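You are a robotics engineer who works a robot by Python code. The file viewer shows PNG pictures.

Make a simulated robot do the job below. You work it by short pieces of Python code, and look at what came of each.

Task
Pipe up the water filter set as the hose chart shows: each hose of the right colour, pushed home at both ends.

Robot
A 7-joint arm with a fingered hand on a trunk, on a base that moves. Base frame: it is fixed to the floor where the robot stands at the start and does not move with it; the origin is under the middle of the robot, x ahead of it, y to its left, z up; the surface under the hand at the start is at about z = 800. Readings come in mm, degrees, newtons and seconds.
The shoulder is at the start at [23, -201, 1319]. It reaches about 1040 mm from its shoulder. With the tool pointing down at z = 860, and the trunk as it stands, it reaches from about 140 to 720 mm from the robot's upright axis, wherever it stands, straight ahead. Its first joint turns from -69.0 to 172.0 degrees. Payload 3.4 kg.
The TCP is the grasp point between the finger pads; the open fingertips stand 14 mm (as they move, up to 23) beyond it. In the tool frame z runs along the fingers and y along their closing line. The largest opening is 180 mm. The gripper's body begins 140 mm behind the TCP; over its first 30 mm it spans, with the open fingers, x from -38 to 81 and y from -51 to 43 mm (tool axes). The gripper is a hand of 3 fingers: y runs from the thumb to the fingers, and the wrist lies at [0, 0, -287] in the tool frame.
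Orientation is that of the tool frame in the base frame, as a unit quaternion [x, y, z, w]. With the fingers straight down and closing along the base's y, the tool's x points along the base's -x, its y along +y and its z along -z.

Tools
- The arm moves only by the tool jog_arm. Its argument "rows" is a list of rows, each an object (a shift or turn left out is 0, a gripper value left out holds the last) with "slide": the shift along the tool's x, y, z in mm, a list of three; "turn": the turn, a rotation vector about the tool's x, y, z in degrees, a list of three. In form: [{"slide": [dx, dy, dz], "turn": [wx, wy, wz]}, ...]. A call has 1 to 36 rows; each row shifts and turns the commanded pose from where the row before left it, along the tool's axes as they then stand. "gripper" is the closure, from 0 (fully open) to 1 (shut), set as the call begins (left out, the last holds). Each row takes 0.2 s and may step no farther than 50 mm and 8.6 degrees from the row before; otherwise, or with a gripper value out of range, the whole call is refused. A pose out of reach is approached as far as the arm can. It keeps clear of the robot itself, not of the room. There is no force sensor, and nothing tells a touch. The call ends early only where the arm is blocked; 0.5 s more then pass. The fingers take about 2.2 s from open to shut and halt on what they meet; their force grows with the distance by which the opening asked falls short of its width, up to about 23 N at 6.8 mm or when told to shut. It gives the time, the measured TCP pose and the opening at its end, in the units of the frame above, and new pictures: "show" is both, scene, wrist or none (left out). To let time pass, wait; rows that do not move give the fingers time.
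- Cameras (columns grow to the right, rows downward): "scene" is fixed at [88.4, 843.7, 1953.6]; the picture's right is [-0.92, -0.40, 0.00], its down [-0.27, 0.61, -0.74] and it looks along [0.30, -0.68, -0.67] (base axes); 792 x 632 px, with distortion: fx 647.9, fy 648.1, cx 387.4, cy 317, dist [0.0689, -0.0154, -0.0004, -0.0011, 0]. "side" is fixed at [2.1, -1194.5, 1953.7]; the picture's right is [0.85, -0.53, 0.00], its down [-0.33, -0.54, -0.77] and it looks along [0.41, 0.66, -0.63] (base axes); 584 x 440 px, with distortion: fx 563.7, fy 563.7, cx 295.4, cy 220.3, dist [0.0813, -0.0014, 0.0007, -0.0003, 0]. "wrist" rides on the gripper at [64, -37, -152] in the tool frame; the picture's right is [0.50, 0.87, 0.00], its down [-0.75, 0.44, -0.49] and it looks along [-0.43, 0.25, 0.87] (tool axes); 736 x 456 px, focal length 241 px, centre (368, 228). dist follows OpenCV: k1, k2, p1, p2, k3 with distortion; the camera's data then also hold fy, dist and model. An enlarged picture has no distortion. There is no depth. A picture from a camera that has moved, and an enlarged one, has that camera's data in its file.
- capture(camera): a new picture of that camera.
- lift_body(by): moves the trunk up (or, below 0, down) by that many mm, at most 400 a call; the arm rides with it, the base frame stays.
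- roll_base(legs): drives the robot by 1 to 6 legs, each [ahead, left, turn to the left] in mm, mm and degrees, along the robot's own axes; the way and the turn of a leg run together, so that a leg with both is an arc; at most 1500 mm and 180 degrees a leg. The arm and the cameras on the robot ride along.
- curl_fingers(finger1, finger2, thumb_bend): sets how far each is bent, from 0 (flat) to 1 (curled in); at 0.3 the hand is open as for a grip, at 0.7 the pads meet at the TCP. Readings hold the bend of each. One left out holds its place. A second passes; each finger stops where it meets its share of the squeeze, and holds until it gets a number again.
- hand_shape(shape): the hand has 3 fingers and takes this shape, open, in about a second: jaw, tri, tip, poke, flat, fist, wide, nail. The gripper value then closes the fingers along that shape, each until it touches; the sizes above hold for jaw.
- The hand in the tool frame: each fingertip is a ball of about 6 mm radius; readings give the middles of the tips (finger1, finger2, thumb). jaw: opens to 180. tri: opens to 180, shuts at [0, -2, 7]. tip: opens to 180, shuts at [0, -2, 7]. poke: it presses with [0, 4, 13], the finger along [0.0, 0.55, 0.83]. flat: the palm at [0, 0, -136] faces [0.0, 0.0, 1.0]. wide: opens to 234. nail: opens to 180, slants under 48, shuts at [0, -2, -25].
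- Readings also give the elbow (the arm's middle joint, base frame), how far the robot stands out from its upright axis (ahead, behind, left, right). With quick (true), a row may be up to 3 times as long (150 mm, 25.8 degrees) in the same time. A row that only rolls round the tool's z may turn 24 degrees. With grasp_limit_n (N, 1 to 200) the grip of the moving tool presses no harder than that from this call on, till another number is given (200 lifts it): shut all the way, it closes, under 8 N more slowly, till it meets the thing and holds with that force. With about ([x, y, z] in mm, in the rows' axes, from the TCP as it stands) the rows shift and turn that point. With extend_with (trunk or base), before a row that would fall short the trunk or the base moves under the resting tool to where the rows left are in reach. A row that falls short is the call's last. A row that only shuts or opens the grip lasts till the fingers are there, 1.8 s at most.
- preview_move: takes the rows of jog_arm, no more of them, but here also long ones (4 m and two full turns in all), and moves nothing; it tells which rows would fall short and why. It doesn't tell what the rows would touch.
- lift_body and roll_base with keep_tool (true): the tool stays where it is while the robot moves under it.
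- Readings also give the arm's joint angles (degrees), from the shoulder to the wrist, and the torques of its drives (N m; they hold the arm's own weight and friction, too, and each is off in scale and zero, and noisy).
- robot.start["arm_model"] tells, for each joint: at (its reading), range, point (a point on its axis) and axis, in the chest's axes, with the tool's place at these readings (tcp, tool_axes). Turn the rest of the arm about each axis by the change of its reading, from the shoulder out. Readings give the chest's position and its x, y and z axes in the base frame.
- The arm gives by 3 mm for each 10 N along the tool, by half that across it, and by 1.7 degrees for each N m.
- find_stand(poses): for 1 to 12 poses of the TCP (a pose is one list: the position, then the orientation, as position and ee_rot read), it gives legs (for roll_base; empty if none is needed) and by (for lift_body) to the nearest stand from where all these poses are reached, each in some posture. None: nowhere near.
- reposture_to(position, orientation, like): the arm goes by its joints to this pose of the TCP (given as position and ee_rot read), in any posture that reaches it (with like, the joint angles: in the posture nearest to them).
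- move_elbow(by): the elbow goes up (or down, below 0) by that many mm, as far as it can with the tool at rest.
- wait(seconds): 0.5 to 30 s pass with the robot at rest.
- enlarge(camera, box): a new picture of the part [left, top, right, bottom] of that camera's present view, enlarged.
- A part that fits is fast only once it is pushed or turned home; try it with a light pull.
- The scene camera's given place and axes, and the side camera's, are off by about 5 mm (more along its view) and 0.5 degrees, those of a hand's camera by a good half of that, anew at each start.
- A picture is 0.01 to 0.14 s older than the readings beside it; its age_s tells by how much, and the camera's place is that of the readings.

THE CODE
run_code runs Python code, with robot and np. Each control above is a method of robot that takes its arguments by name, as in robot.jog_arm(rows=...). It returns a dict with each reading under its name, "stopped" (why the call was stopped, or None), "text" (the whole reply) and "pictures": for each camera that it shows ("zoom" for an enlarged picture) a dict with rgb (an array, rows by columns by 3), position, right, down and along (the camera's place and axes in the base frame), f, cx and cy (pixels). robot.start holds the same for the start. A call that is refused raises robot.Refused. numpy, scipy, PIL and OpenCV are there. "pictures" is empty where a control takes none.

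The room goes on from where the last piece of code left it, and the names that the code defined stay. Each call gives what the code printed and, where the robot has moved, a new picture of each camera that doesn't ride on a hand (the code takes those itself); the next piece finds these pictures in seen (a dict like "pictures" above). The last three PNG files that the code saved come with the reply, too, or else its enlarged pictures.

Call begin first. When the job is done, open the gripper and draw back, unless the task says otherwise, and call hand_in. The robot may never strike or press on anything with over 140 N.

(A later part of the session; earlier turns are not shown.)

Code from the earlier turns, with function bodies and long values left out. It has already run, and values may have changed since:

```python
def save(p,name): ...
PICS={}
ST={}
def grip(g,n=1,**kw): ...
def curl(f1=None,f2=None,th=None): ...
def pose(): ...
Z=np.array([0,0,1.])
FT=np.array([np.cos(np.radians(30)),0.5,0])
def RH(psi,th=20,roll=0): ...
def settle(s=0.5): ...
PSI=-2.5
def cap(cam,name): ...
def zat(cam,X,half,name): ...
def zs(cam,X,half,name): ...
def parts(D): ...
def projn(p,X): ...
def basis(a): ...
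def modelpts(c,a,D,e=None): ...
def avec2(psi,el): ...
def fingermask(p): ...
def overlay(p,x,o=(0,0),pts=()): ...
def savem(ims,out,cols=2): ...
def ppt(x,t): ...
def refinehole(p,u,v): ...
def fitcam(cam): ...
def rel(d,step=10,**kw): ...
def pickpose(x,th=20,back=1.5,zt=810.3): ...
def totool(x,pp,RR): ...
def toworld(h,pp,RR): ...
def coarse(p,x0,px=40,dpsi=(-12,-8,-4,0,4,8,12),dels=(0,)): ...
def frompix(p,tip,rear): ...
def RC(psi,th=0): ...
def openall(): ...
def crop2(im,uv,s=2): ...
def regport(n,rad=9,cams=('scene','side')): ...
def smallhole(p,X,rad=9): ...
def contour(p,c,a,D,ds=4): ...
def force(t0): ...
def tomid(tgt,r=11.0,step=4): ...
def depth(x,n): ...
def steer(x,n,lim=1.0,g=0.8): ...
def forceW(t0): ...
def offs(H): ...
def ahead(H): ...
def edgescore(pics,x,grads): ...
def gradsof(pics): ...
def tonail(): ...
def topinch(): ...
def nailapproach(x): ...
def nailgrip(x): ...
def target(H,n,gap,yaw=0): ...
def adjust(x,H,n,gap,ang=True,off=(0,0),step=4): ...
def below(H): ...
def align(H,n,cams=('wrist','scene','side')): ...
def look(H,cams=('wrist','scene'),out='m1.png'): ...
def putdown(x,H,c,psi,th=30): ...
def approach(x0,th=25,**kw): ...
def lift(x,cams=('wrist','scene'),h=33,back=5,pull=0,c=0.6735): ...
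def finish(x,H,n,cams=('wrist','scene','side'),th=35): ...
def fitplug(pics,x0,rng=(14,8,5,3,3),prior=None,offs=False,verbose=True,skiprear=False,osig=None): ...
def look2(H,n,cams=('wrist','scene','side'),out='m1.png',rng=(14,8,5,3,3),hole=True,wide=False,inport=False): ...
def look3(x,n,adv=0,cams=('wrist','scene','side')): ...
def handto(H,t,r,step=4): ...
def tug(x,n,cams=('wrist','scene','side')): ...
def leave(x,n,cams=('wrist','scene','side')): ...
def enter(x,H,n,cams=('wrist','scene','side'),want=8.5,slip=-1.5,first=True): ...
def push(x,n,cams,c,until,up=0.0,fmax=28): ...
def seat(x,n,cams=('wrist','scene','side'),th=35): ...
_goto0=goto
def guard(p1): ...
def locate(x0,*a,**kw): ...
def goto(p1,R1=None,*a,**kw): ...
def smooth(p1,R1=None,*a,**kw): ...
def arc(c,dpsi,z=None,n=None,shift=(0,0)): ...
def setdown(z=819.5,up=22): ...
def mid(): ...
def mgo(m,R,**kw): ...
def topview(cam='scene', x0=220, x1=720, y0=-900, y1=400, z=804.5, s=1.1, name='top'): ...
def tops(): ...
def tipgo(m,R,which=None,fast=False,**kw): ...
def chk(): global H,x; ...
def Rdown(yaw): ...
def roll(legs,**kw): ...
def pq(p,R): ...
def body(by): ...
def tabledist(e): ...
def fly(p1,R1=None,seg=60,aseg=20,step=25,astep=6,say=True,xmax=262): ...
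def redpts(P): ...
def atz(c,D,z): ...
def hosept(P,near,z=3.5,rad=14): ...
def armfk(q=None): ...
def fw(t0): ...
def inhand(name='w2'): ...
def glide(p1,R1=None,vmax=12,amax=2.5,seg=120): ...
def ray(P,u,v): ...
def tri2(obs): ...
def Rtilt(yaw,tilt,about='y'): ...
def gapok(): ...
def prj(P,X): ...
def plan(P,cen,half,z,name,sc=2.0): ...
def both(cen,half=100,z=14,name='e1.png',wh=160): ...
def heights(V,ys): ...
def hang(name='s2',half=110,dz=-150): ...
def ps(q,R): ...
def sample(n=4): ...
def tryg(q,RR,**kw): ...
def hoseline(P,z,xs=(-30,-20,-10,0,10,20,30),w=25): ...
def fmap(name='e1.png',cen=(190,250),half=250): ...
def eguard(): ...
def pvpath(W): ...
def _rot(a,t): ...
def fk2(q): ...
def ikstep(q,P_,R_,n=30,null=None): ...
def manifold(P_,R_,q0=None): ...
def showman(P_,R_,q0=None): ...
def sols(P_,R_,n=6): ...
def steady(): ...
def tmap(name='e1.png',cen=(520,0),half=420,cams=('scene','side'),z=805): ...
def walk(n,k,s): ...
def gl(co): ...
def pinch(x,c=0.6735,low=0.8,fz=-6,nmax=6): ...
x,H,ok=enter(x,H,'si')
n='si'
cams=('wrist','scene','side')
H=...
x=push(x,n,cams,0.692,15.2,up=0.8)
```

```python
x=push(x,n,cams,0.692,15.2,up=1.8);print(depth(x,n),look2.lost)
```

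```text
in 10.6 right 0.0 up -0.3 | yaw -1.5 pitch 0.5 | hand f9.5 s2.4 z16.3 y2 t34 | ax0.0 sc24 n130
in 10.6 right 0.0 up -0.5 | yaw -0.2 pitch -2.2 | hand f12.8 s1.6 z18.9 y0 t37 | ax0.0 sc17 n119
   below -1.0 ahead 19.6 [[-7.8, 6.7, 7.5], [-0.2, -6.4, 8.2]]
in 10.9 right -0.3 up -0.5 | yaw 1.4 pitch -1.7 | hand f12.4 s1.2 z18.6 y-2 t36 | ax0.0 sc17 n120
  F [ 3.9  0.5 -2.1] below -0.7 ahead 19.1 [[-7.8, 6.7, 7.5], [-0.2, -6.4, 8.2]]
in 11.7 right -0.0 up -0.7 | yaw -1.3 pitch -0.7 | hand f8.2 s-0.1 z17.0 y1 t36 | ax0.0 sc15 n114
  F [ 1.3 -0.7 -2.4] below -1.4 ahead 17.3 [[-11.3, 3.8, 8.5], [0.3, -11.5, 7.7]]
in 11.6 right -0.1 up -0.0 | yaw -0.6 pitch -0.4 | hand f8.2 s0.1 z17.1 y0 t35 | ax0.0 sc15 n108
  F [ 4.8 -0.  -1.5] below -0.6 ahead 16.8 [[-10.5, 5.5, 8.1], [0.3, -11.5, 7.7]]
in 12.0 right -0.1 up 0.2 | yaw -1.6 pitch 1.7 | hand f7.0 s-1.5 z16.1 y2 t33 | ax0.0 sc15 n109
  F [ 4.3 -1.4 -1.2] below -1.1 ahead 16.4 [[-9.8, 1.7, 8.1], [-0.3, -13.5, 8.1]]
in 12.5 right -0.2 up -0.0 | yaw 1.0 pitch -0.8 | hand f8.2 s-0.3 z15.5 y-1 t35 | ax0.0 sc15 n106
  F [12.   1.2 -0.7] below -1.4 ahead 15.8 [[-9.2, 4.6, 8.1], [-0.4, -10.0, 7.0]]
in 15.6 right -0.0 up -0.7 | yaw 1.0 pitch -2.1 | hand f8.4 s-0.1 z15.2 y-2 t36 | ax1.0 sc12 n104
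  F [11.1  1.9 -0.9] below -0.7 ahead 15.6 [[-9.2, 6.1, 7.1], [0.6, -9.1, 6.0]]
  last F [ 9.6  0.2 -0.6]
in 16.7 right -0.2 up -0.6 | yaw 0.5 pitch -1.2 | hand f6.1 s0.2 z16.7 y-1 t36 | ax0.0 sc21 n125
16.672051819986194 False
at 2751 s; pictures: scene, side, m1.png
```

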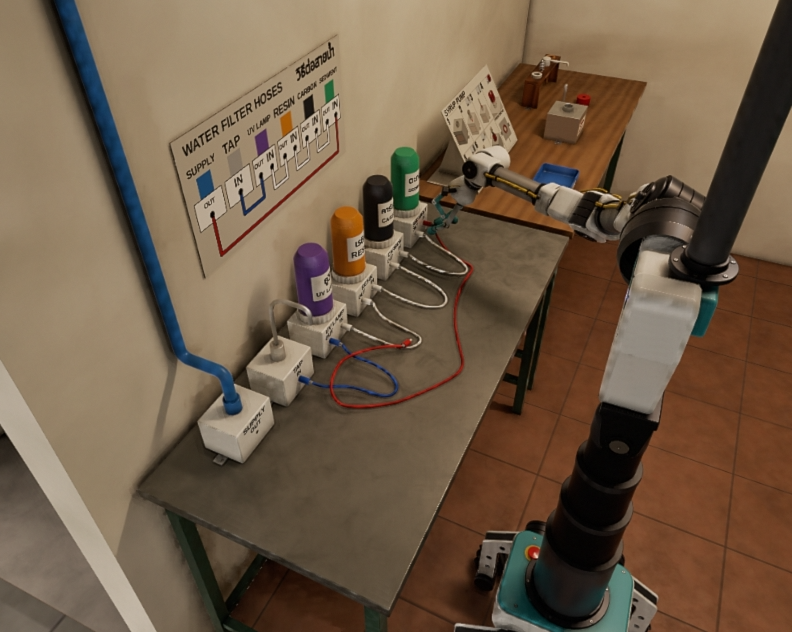

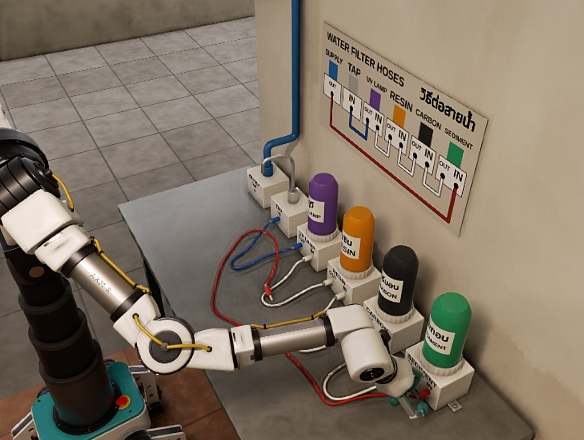

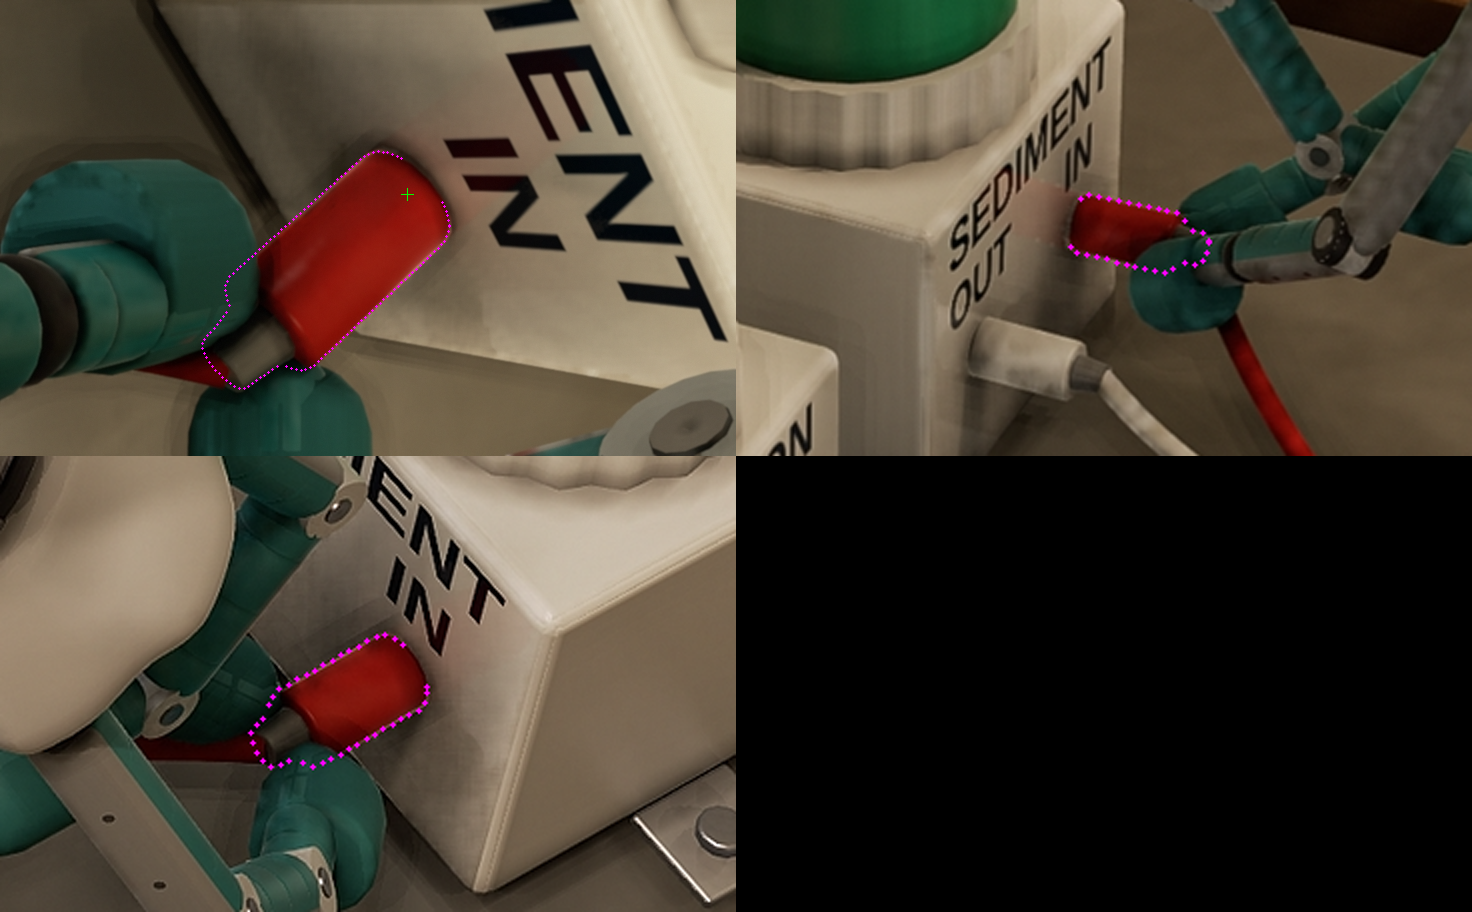

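```python
x=leave(x,'si');print(depth(x,'si'))
tmap('e1.png',cen=(520,-280),half=520)
```

```text
in 16.6 right -0.1 up -0.5 | yaw 0.4 pitch -1.1 | hand f6.1 s0.2 z16.6 y-1 t36 | ax0.0 sc21 n129
in 16.6 right -0.2 up -0.1 | yaw 0.4 pitch -0.2 | hand f-0.5 s0.1 z10.2 y-1 t35 | ax0.0 sc15 n94
  pull [-5.2  0.7  1. ]
in 16.6 right 0.1 up -0.9 | yaw 0.3 pitch -2.2 | hand f10.2 s0.9 z85.3 y-0 t37 | ax0.0 sc24 n129
16.555814814325927
at 2759 s; pictures: scene, side, m1.png, e1.png
```

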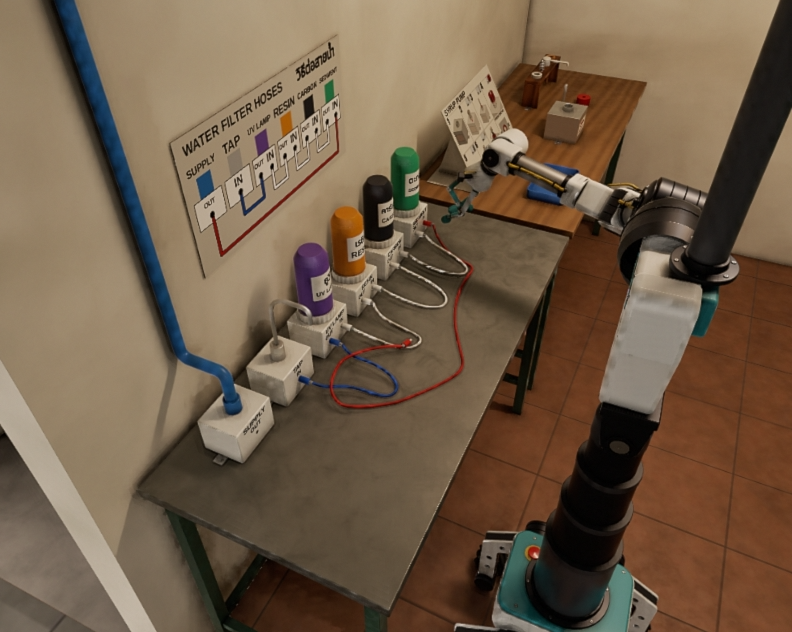

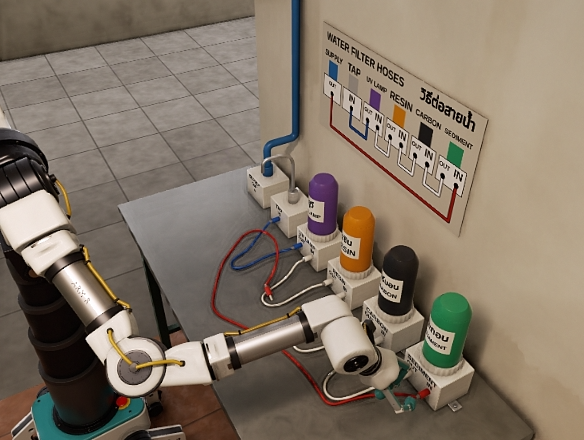

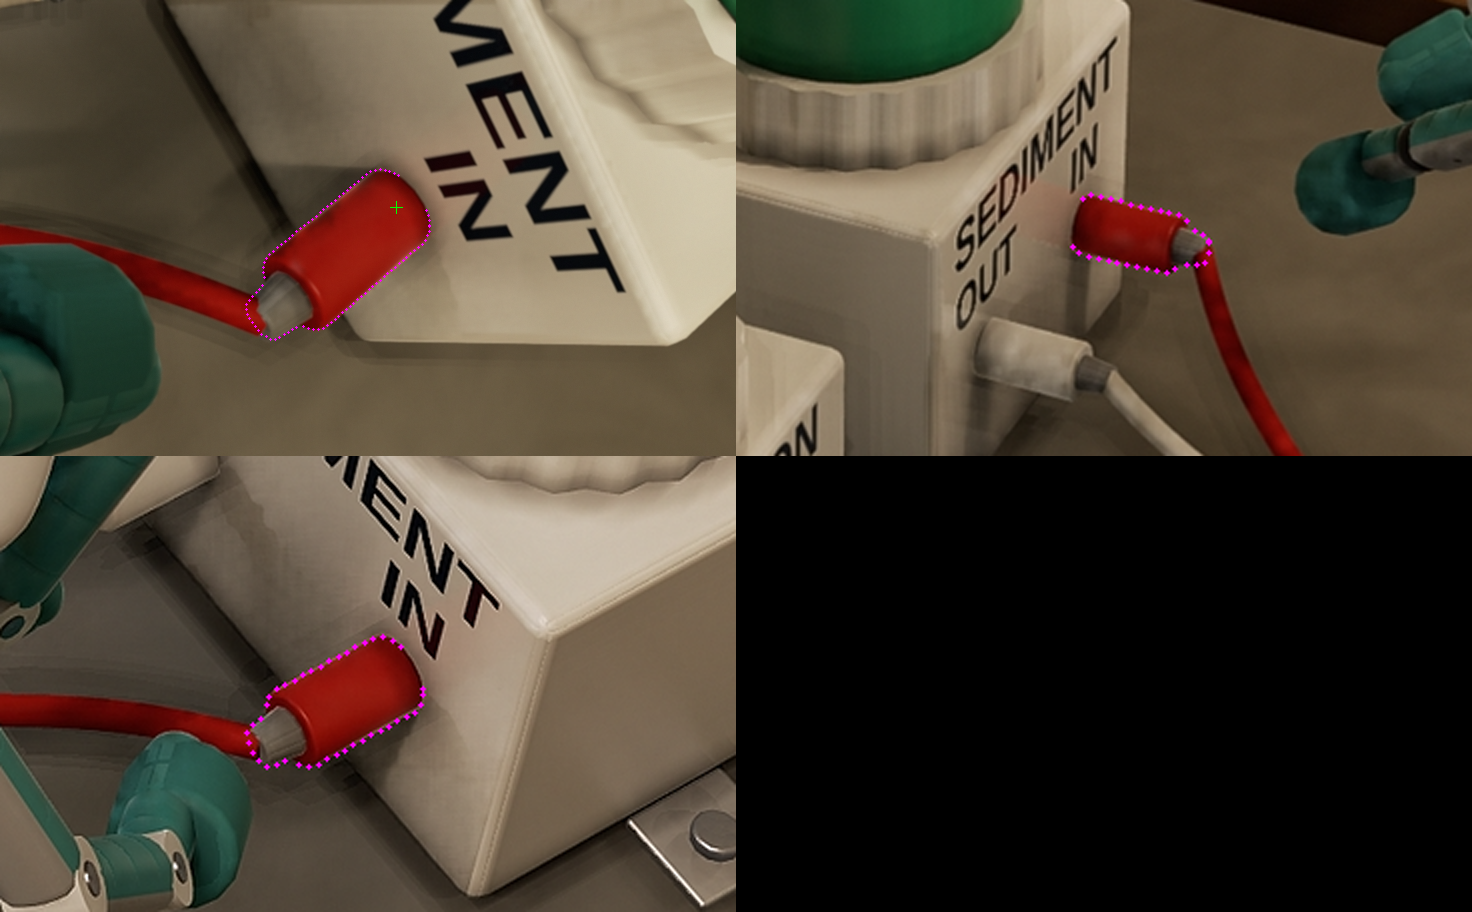

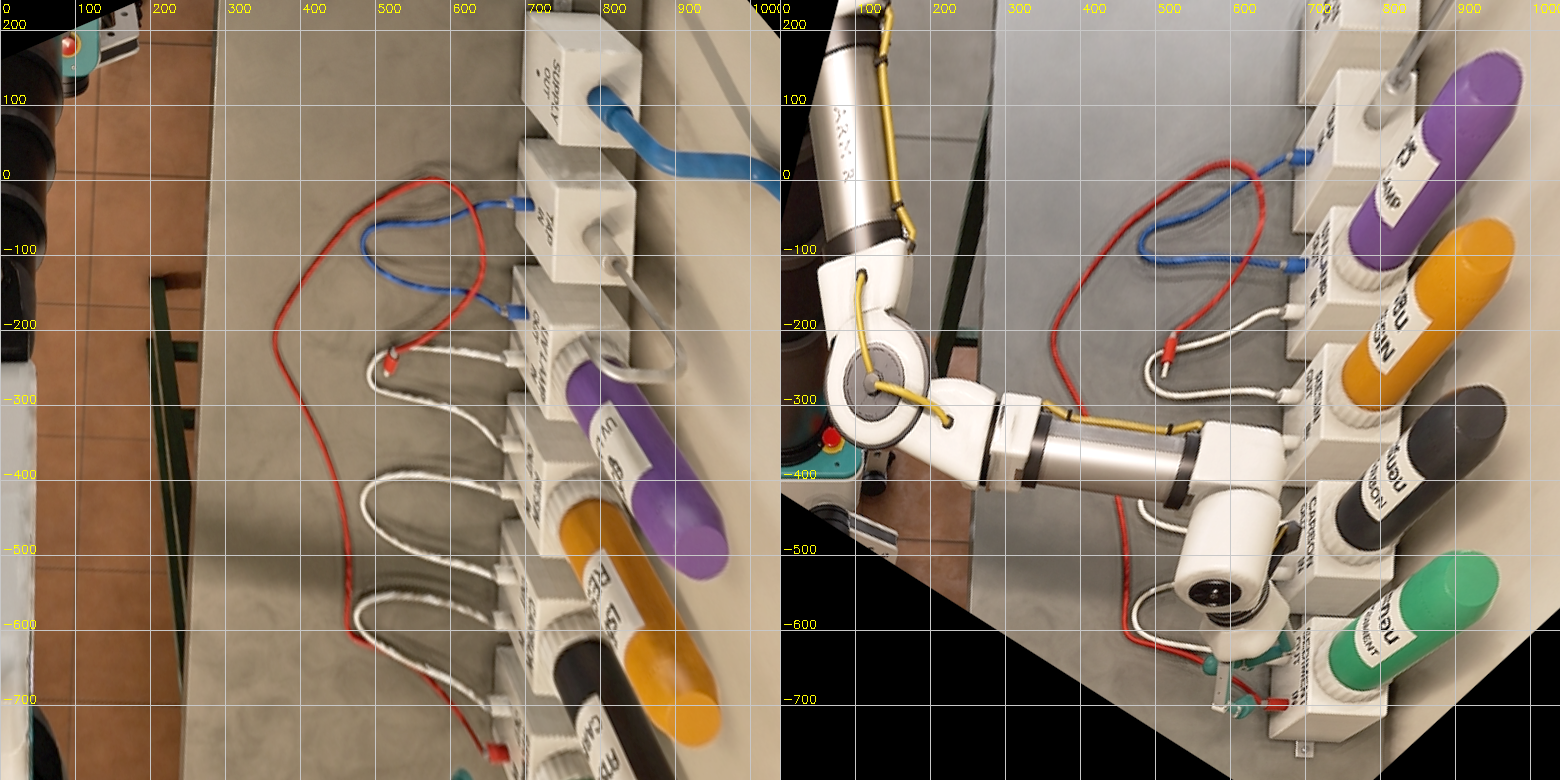

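```python
p,R=pose();print(p)
print(pvpath([(np.array([510,-690,950.]),RH(PSI,25)),(np.array([490,-220,950.]),RH(0,20))]))
```

```text
[ 588.8 -710.   904.8]
(5, 'every row is in reach\nfingertips at the last pose, as now bent (base frame): [[426.0, -219.0, 999.0], [483.0, -240.0, 938.0], [483.0, -198.0, 938.0]]')
at 2759 s; pictures: scene, side
```

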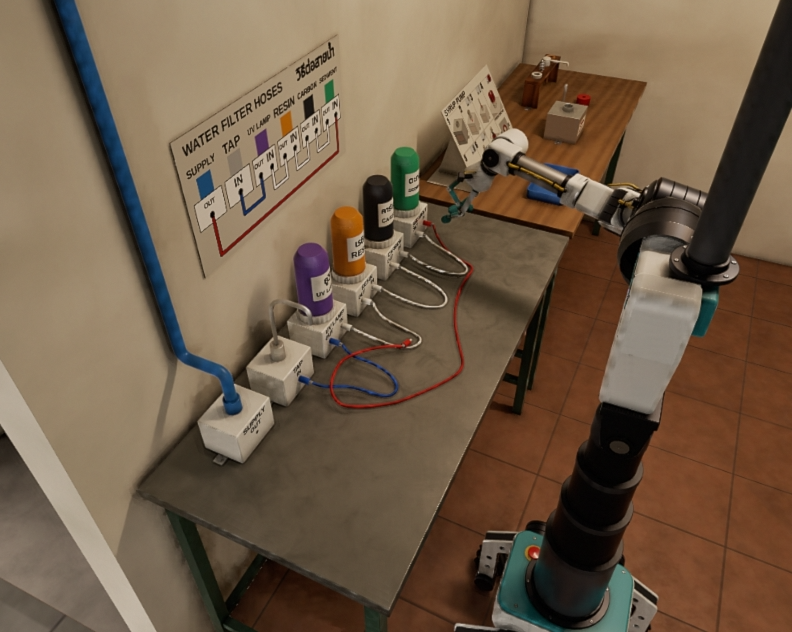

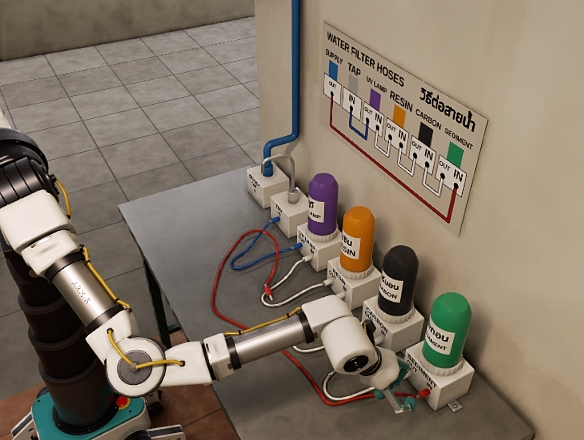

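```python
glide.hold=False
glide([510,-690,950.],RH(PSI,25),vmax=16)
glide([500,-220,950.],RH(0,20),vmax=18)
settle()
W=zat('wrist',np.array([550,-190,815.]),170,'w1'); save(W,'w1.png')
zs('scene',np.array([550,-170,815.]),66,'s2'); zs('side',np.array([550,-170,815.]),52,'d2')
```

```text
[ 511. -690.  949.] elbow [  45. -547. 1154.] 411 [ -3.  62.  17.  92.  63. -77.  57.] gap 70.7
[ 500. -219.  950.] elbow [ 162. -439. 1054.] 271 [  22.   41.  -34.  134.   35. -107.  113.] gap 70.7
at 2772 s; pictures: scene, side, w1.png, s2.png, d2.png
```

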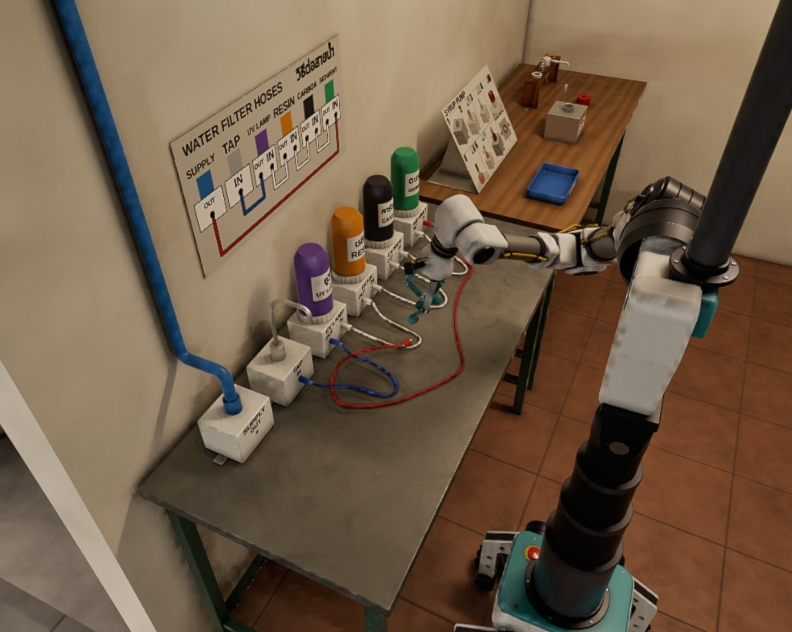

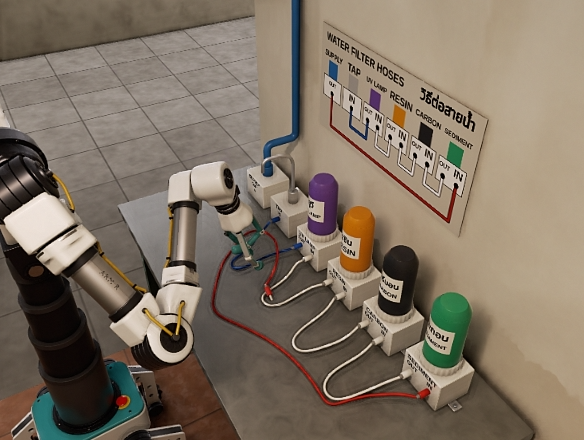

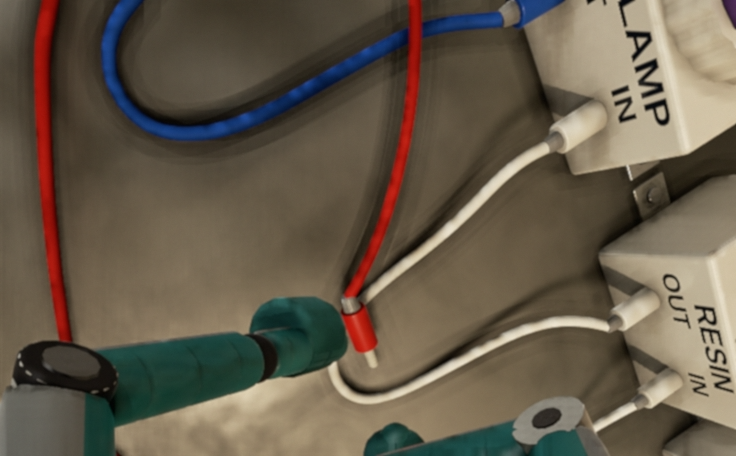

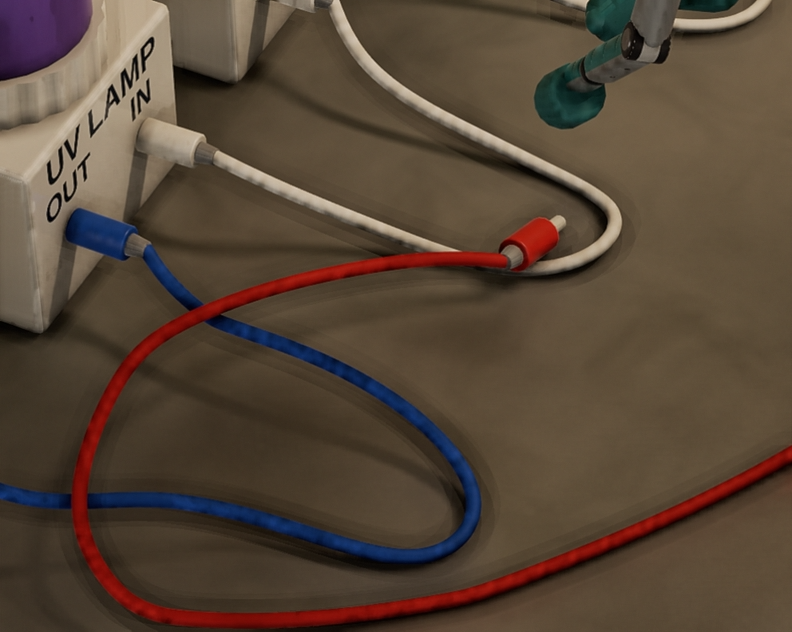

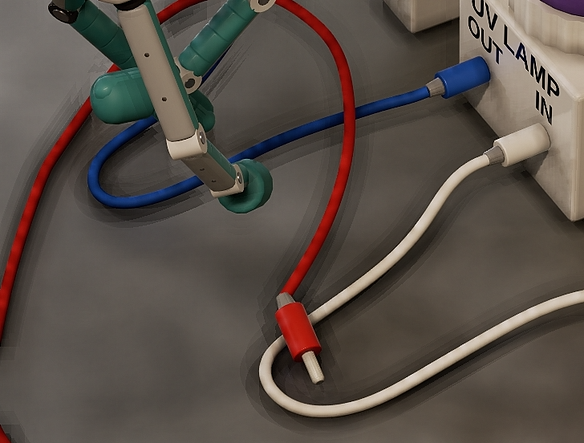

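```python
def red3(P1,P2,zr=(798,900),step=12,P3=None):
    c1,D1=redpts(P1);c2,D2=redpts(P2)
    D1=D1/np.linalg.norm(D1,axis=1)[:,None];D2=D2/np.linalg.norm(D2,axis=1)[:,None];out=[]
    b=c2-c1
    for d in D1[::step]:
        n=np.cross(d,D2);nn=np.linalg.norm(n,axis=1);dist=abs(n@b)/nn
        t=(np.cross(b,D2)*n).sum(1)/nn**2;X=c1+t[:,None]*d
        s=(dist<0.5)&(X[:,2]>zr[0])&(X[:,2]<zr[1])
        if s.sum() and np.ptp(X[s,2])<5: out.append(X[s].mean(0))
    return np.array(out)
Q=red3(PICS['s2'],PICS['w1'],step=25)
Q=Q[(Q[:,0]>500)];print(np.round(Q[np.argsort(Q[:,1])]).tolist())
Q2=red3(PICS['s2'],PICS['d2'],step=25)
Q2=Q2[(Q2[:,0]>500)];print(np.round(Q2[np.argsort(Q2[:,1])]).tolist())
print('relief',tri2([(PICS['s2'],506,261),(PICS['d2'],284,295),(PICS['w1'],350,297)]),'tip',tri2([(PICS['s2'],563,218),(PICS['d2'],319,381),(PICS['w1'],374,366)]))
both((570,-170),110,818,'e1.png')
```

```text
[[516.0, -240.0, 810.0], [515.0, -239.0, 814.0], [525.0, -212.0, 818.0], [528.0, -210.0, 819.0], [528.0, -210.0, 820.0], [532.0, -207.0, 822.0], [537.0, -204.0, 822.0], [538.0, -203.0, 824.0], [541.0, -201.0, 823.0], [545.0, -198.0, 824.0], [550.0, -194.0, 826.0], [554.0, -191.0, 826.0], [555.0, -190.0, 827.0], [558.0, -189.0, 826.0], [558.0, -188.0, 827.0], [565.0, -182.0, 827.0], [567.0, -180.0, 828.0], [571.0, -177.0, 827.0], [572.0, -176.0, 829.0], [578.0, -170.0, 829.0], [580.0, -168.0, 828.0], [581.0, -166.0, 831.0], [586.0, -161.0, 831.0], [588.0, -159.0, 831.0], [589.0, -158.0, 830.0], [593.0, -153.0, 831.0], [594.0, -152.0, 831.0], [599.0, -145.0, 833.0], [602.0, -139.0, 836.0], [604.0, -136.0, 834.0], [604.0, -136.0, 836.0], [608.0, -130.0, 836.0], [610.0, -127.0, 836.0], [612.0, -122.0, 838.0]]
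[[525.0, -212.0, 818.0], [528.0, -210.0, 820.0], [528.0, -210.0, 819.0], [532.0, -208.0, 821.0], [537.0, -205.0, 821.0], [539.0, -204.0, 822.0], [541.0, -202.0, 822.0], [546.0, -199.0, 823.0], [551.0, -196.0, 825.0], [555.0, -193.0, 825.0], [556.0, -192.0, 825.0], [558.0, -190.0, 825.0], [558.0, -190.0, 825.0], [566.0, -183.0, 826.0], [568.0, -182.0, 827.0], [572.0, -177.0, 827.0], [573.0, -177.0, 828.0], [578.0, -171.0, 828.0], [580.0, -169.0, 828.0], [582.0, -167.0, 829.0], [586.0, -162.0, 830.0], [588.0, -159.0, 830.0], [589.0, -159.0, 830.0], [593.0, -154.0, 831.0], [594.0, -152.0, 831.0], [599.0, -145.0, 833.0], [602.0, -140.0, 835.0], [604.0, -136.0, 835.0], [604.0, -136.0, 834.0], [608.0, -130.0, 837.0], [610.0, -126.0, 837.0], [612.0, -121.0, 838.0], [615.0, -115.0, 840.0], [615.0, -114.0, 839.0], [629.0, -69.0, 831.0], [503.0, -29.0, 806.0], [505.0, -27.0, 805.0], [506.0, -27.0, 806.0], [571.0, 9.0, 814.0], [585.0, 9.0, 818.0]]
relief [ 520.35 -214.56  817.41] tip [ 512.8  -260.88  802.68]
at 2772 s; pictures: e1.png
```

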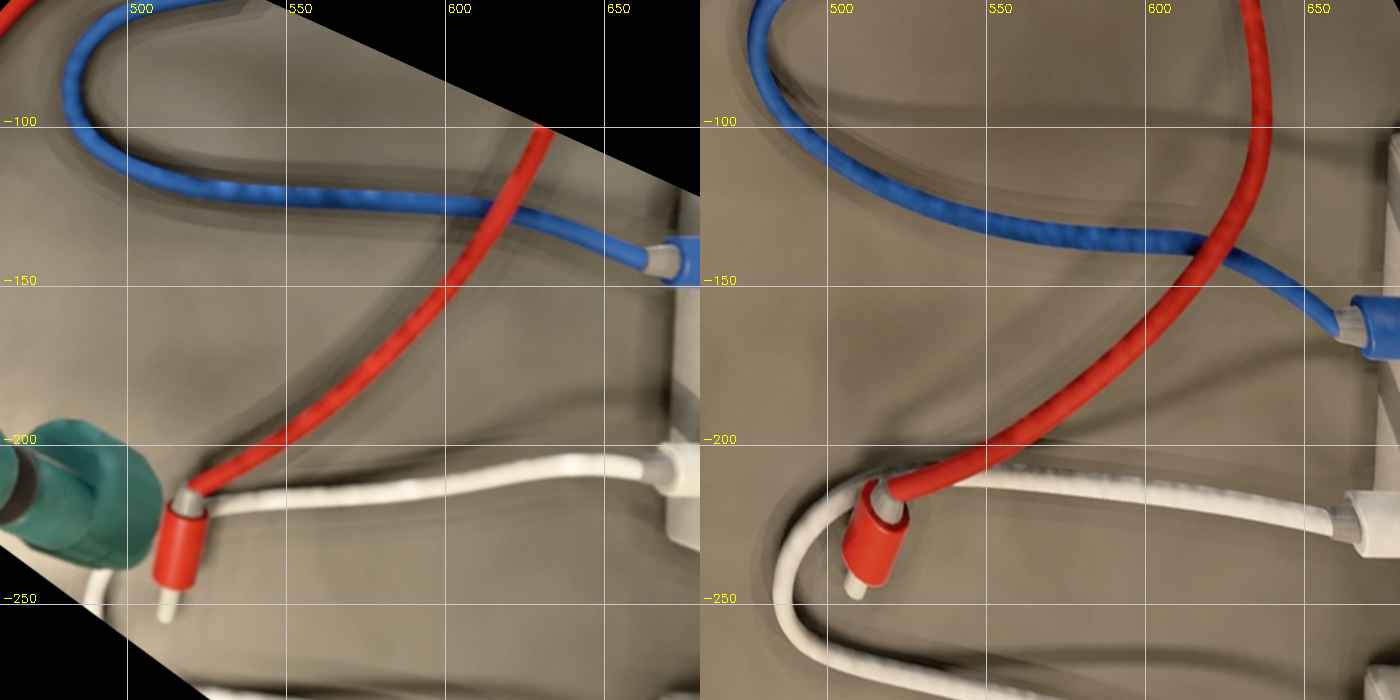

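```python
print(pvpath([(np.array([560,-180,920.]),Rdown(47)),(np.array([577,-171,795.]),Rdown(47)),(np.array([540,-130,950.]),Rdown(80)),(np.array([510,0,1000.]),Rdown(130)),(np.array([520,220,900.]),Rdown(190)),(np.array([520,220,800.]),Rdown(190))]))
glide([520,-190,950.],Rdown(47),vmax=14)
tonail(); grip(0.85,grasp_limit_n=7); print(ST['fingertips'],ST['finger_gap'])
Rc=Rdown(47); cpt=np.array([577,-171,828.5])
glide(np.r_[(cpt-Rc@np.array([0,-2.5,0]))[:2],850],Rc,vmax=10); settle()
P=zs('wrist',cpt,110,'w2'); hoseline(P,828.5); zs('scene',np.array([570,-170,830.]),60,'s2')
```

```text
(13, 'every row is in reach\nfingertips at the last pose, as now bent (base frame): [[558.0, 205.0, 870.0], [535.0, 236.0, 793.0], [521.0, 196.0, 793.0]]')
[ 520. -190.  950.] elbow [ 271. -451. 1168.] 366 [  55.   45.  -60.  116.   69. -103.  106.] gap 70.7
[[17.0, 9.9, -25.4], [-16.4, 10.5, -23.9], [0.2, -20.1, -23.8]] 26.3
[ 578. -172.  850.] elbow [ 290. -399. 1133.] 331 [ 52.  36. -65.  98.  60. -94.  97.] gap 26.0
hose y0 -1.9 slope 3 [-4.4 -2.9 -1.8 -1.1 -0.8 -1.  -1.7]
at 2790 s; pictures: scene, side, w2.png, s2.png
```

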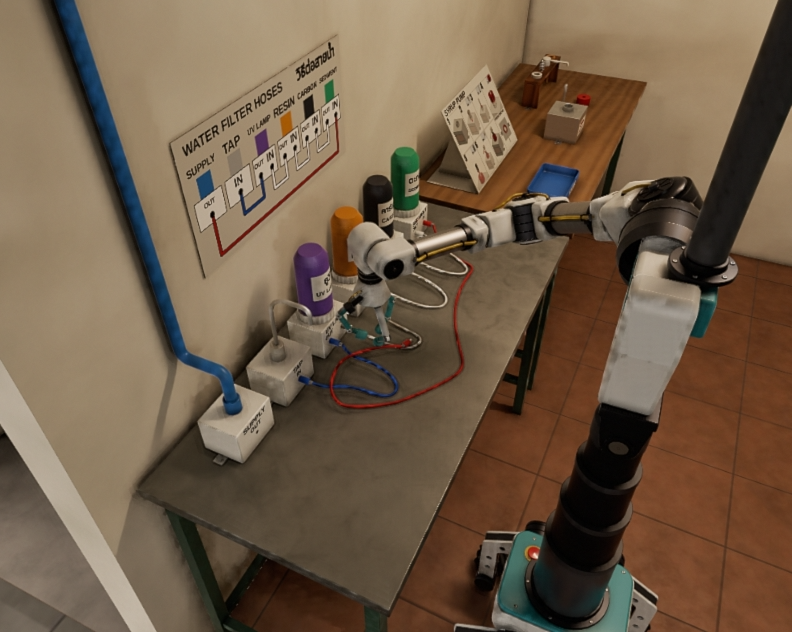

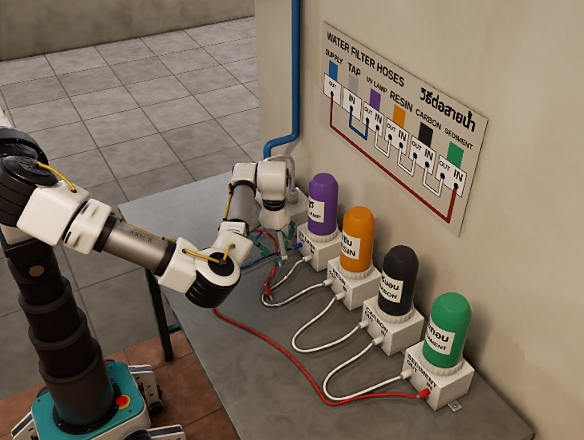

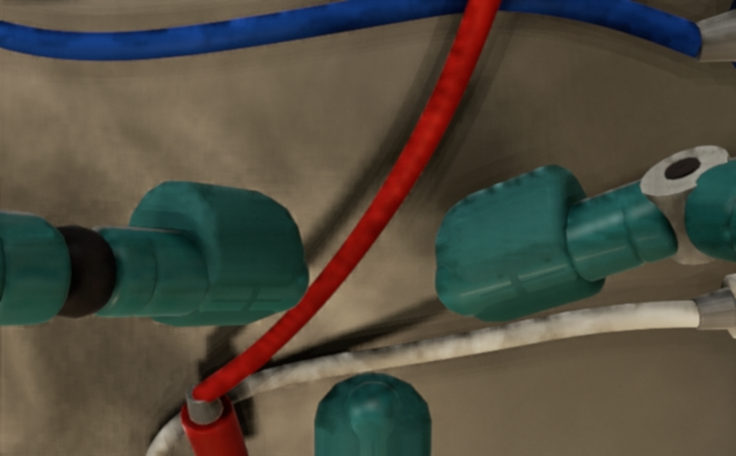

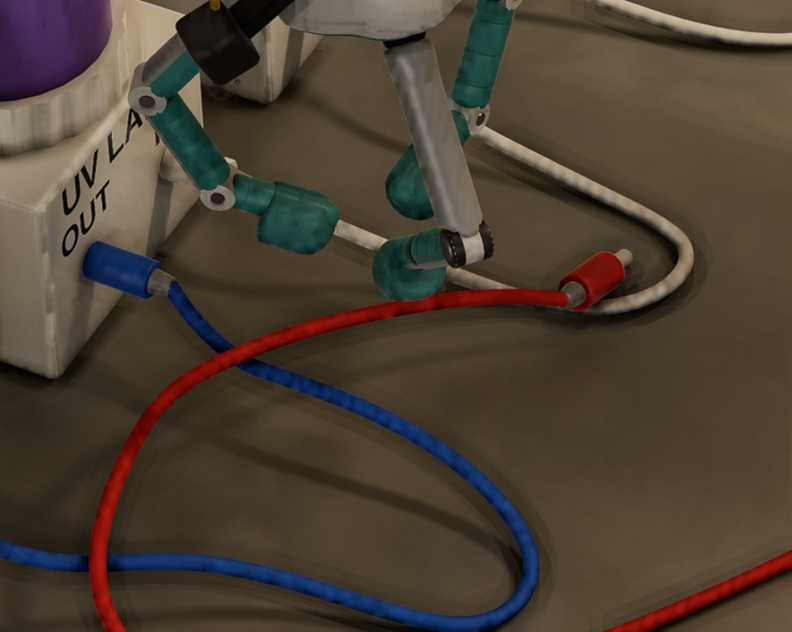

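```python
print('distal knuckle',tri2([(PICS['s2'],217,197),(PICS['w2'],682,168)]))
Rc=Rdown(42); cpt=np.array([571.5,-176.5,828.])
q=(cpt-Rc@np.array([0,-2.5,0]))[:2]
goto(np.r_[q,815],Rc,step=8,astep=3); settle()
P=zs('wrist',cpt+[15,5,0],130,'w2'); hoseline(P,828); zs('scene',np.array([600,-170,840.]),55,'s2'); zs('side',np.array([600,-170,840.]),45,'d2')
```

```text
distal knuckle [ 629.41 -147.93  887.64]
hose y0 -2.5 slope 0 [-3.8 -2.9 -1.6 -1.1 -1.7 -2.7 -3.8]
at 2793 s; pictures: scene, side, w2.png, s2.png, d2.png
```

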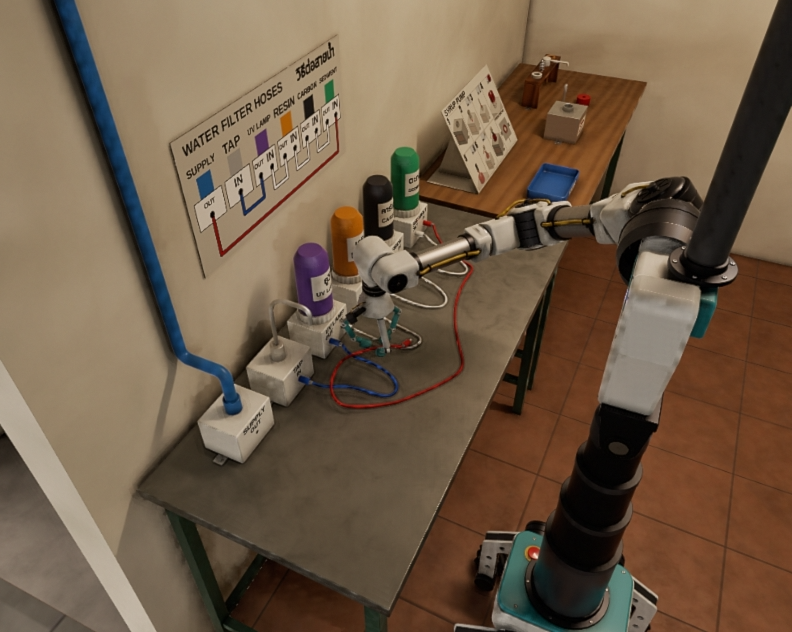

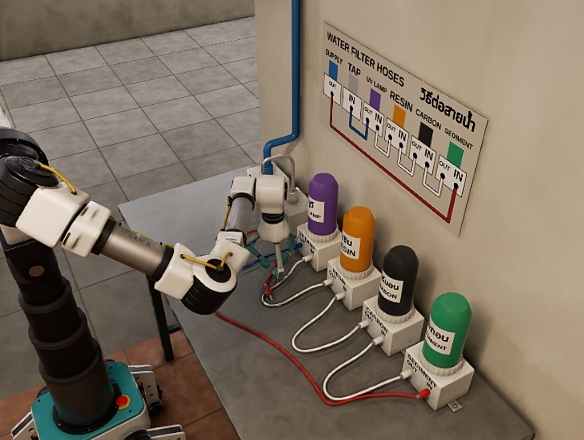

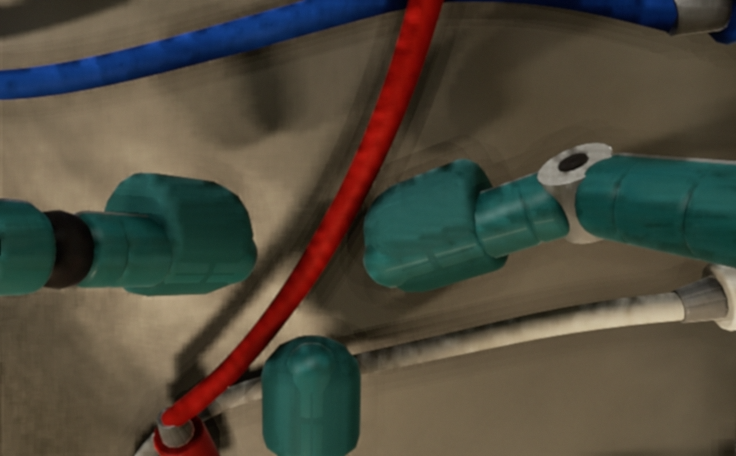

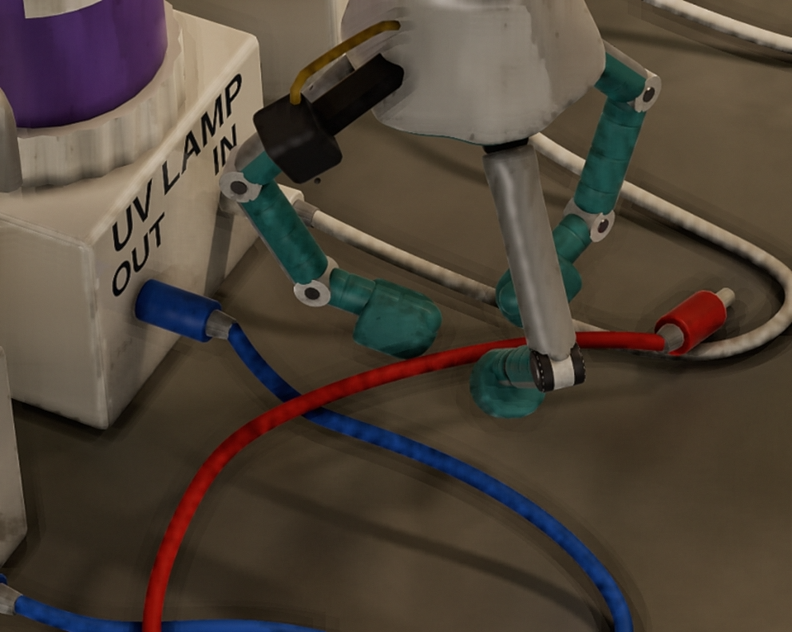

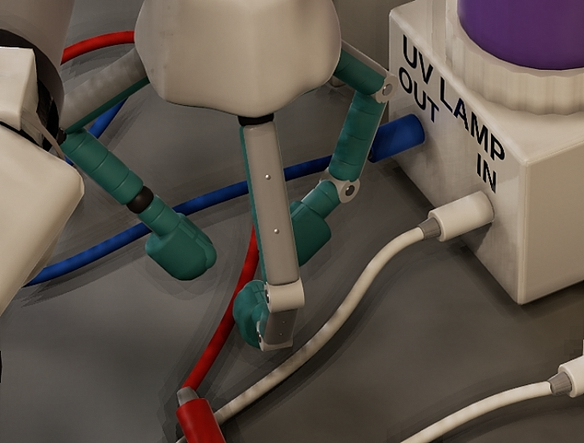

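```python
q=(cpt-Rc@np.array([0,-5.5,0]))[:2]
grip(0.83,grasp_limit_n=7)
t0=np.array(ST['joint torques'])
goto(np.r_[q,812],Rc,step=4); goto(np.r_[q,796],Rc,step=4); settle(); print(force(t0),ST['position'])
q=(cpt-Rc@np.array([0,-3,0]))[:2]; goto(np.r_[q,796],Rc,step=4,fix=0)
zs('wrist',cpt,90,'w1')
grip(1.0,grasp_limit_n=7); settle(1.0); print(ST['finger_gap'],ST['fingertips'],force(t0))
P=zs('wrist',cpt,90,'w2'); zs('scene',np.array([580,-175,830.]),45,'s2')
```

```text
Traceback (most recent call last):
  File "code290", line 4, in <module>
    goto(np.r_[q,812],Rc,step=4); goto(np.r_[q,796],Rc,step=4); settle(); print(force(t0),ST['position'])
                                  ~~~~^^^^^^^^^^^^^^^^^^^^^^^^
  File "code100", line 24, in goto
    guard(p1); return _goto0(p1,R1,*a,**kw)
    ~~~~~^^^^
  File "code100", line 5, in guard
    if d>-6 or p1[2]<811 or not np.all(np.isfinite(p1)): raise RuntimeError('guard: target %s, %.1f from face'%(p1,d))
                                                         ^^^^^^^^^^^^^^^^^^^^^^^^^^^^^^^^^^^^^^^^^^^^^^^^^^^^^^^^^^^^^
RuntimeError: guard: target [ 575.18 -180.59  796.  ], -106.0 from face
at 2794 s; pictures: scene, side
```

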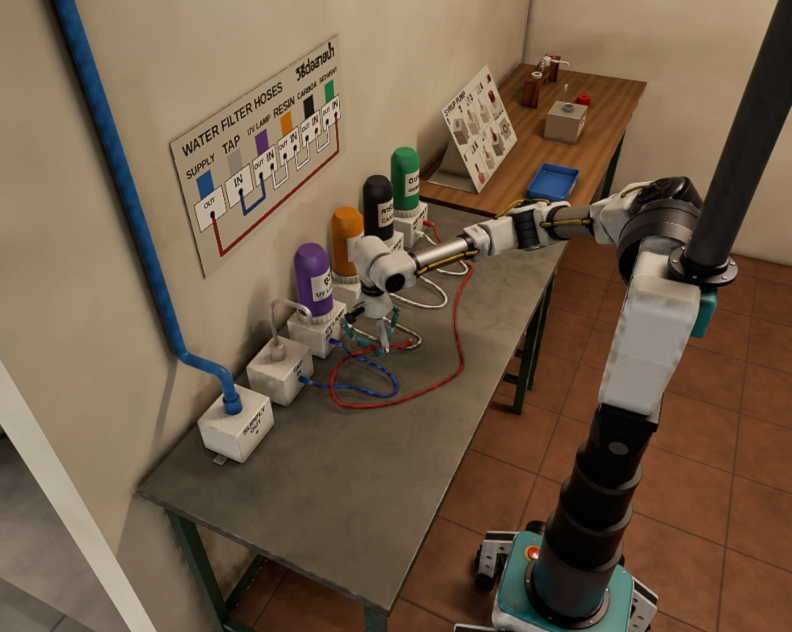

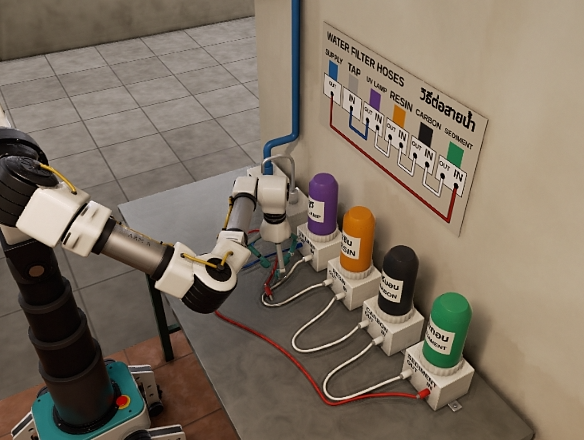

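```python
assert max(t[2] for t in ST['fingertips'])<-20
_goto0(np.r_[q,796],Rc,step=4); settle(); print(force(t0),ST['position'])
q=(cpt-Rc@np.array([0,-3,0]))[:2]; _goto0(np.r_[q,796],Rc,step=4,fix=0)
zs('wrist',cpt,90,'w1')
grip(1.0,grasp_limit_n=7); settle(1.0); print(ST['finger_gap'],ST['fingertips'],force(t0))
P=zs('wrist',cpt,90,'w2'); zs('scene',np.array([580,-175,830.]),45,'s2')
```

```text
[-0.5  0.  -0.6] [574.4, -180.7, 794.5]
0.0 [[5.1, 3.0, -22.9], [-3.6, 2.8, -21.6], [0.1, -1.6, -22.5]] [-0.1 -0.4 -0.7]
at 2800 s; pictures: scene, side, w1.png, w2.png, s2.png
```

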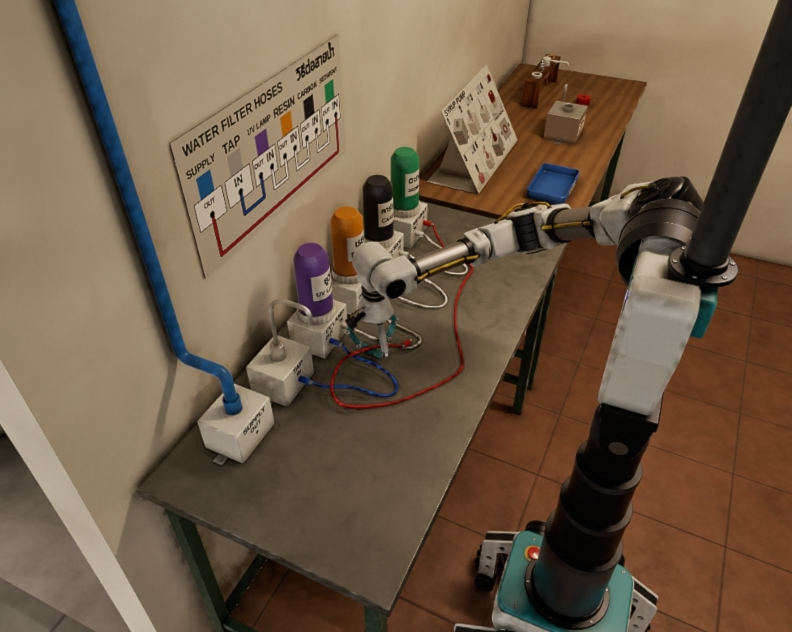

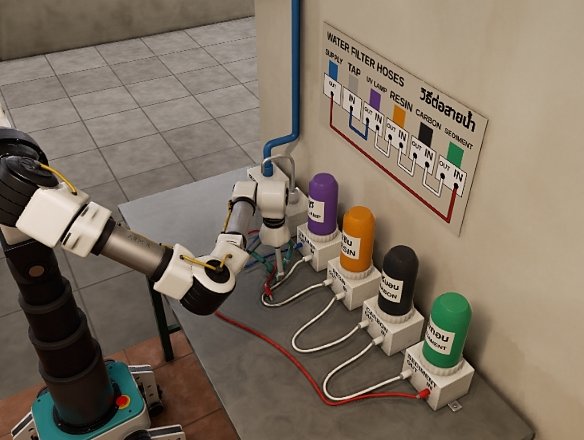

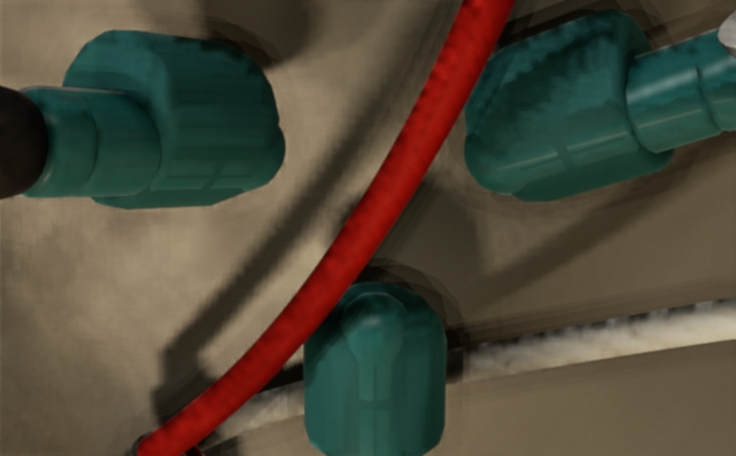

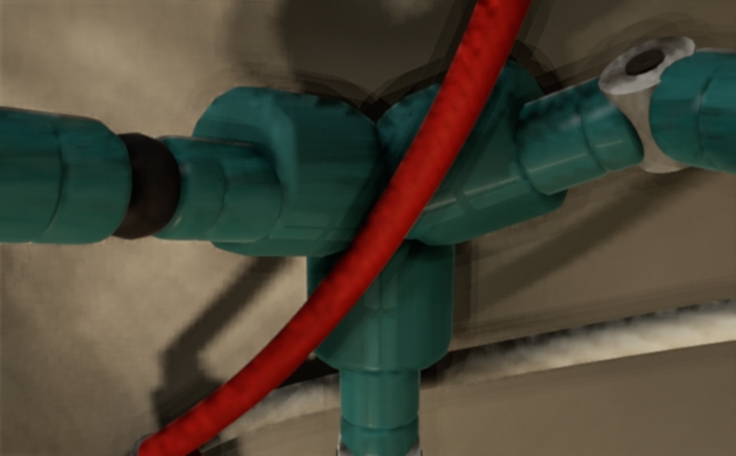

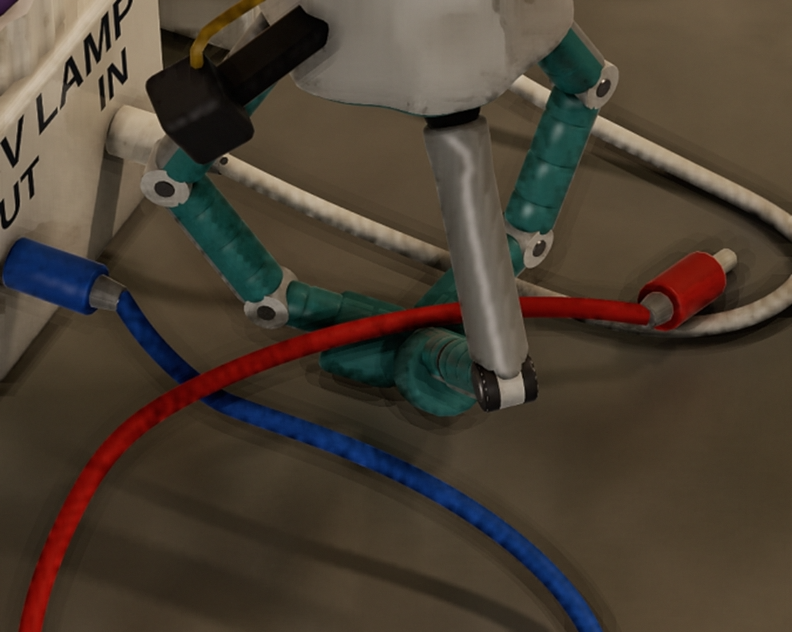

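```python
grip(1.0,grasp_limit_n=18)
glide([572,-176,830.],Rc,vmax=5)
glide([555,-150,870.],Rdown(55),vmax=6); settle()
print(ST['finger_gap'])
def views(cen,hs=90,hd=75):
    p,R=pose(); zs('wrist',p+R@np.array([0,0,-20.]),170,'w2'); zs('scene',np.array(cen,float),hs,'s2'); zs('side',np.array(cen,float),hd,'d2')
views([540,-110,860])
```

```text
[ 573. -176.  828.] elbow [ 284. -403. 1125.] 323 [ 50.  36. -66.  98.  58. -92. 102.] gap 0.0
[ 556. -150.  871.] elbow [ 292. -407. 1139.] 337 [ 53.  37. -67. 104.  62. -96.  95.] gap 0.0
0.0
at 2808 s; pictures: scene, side, w2.png, s2.png, d2.png
```

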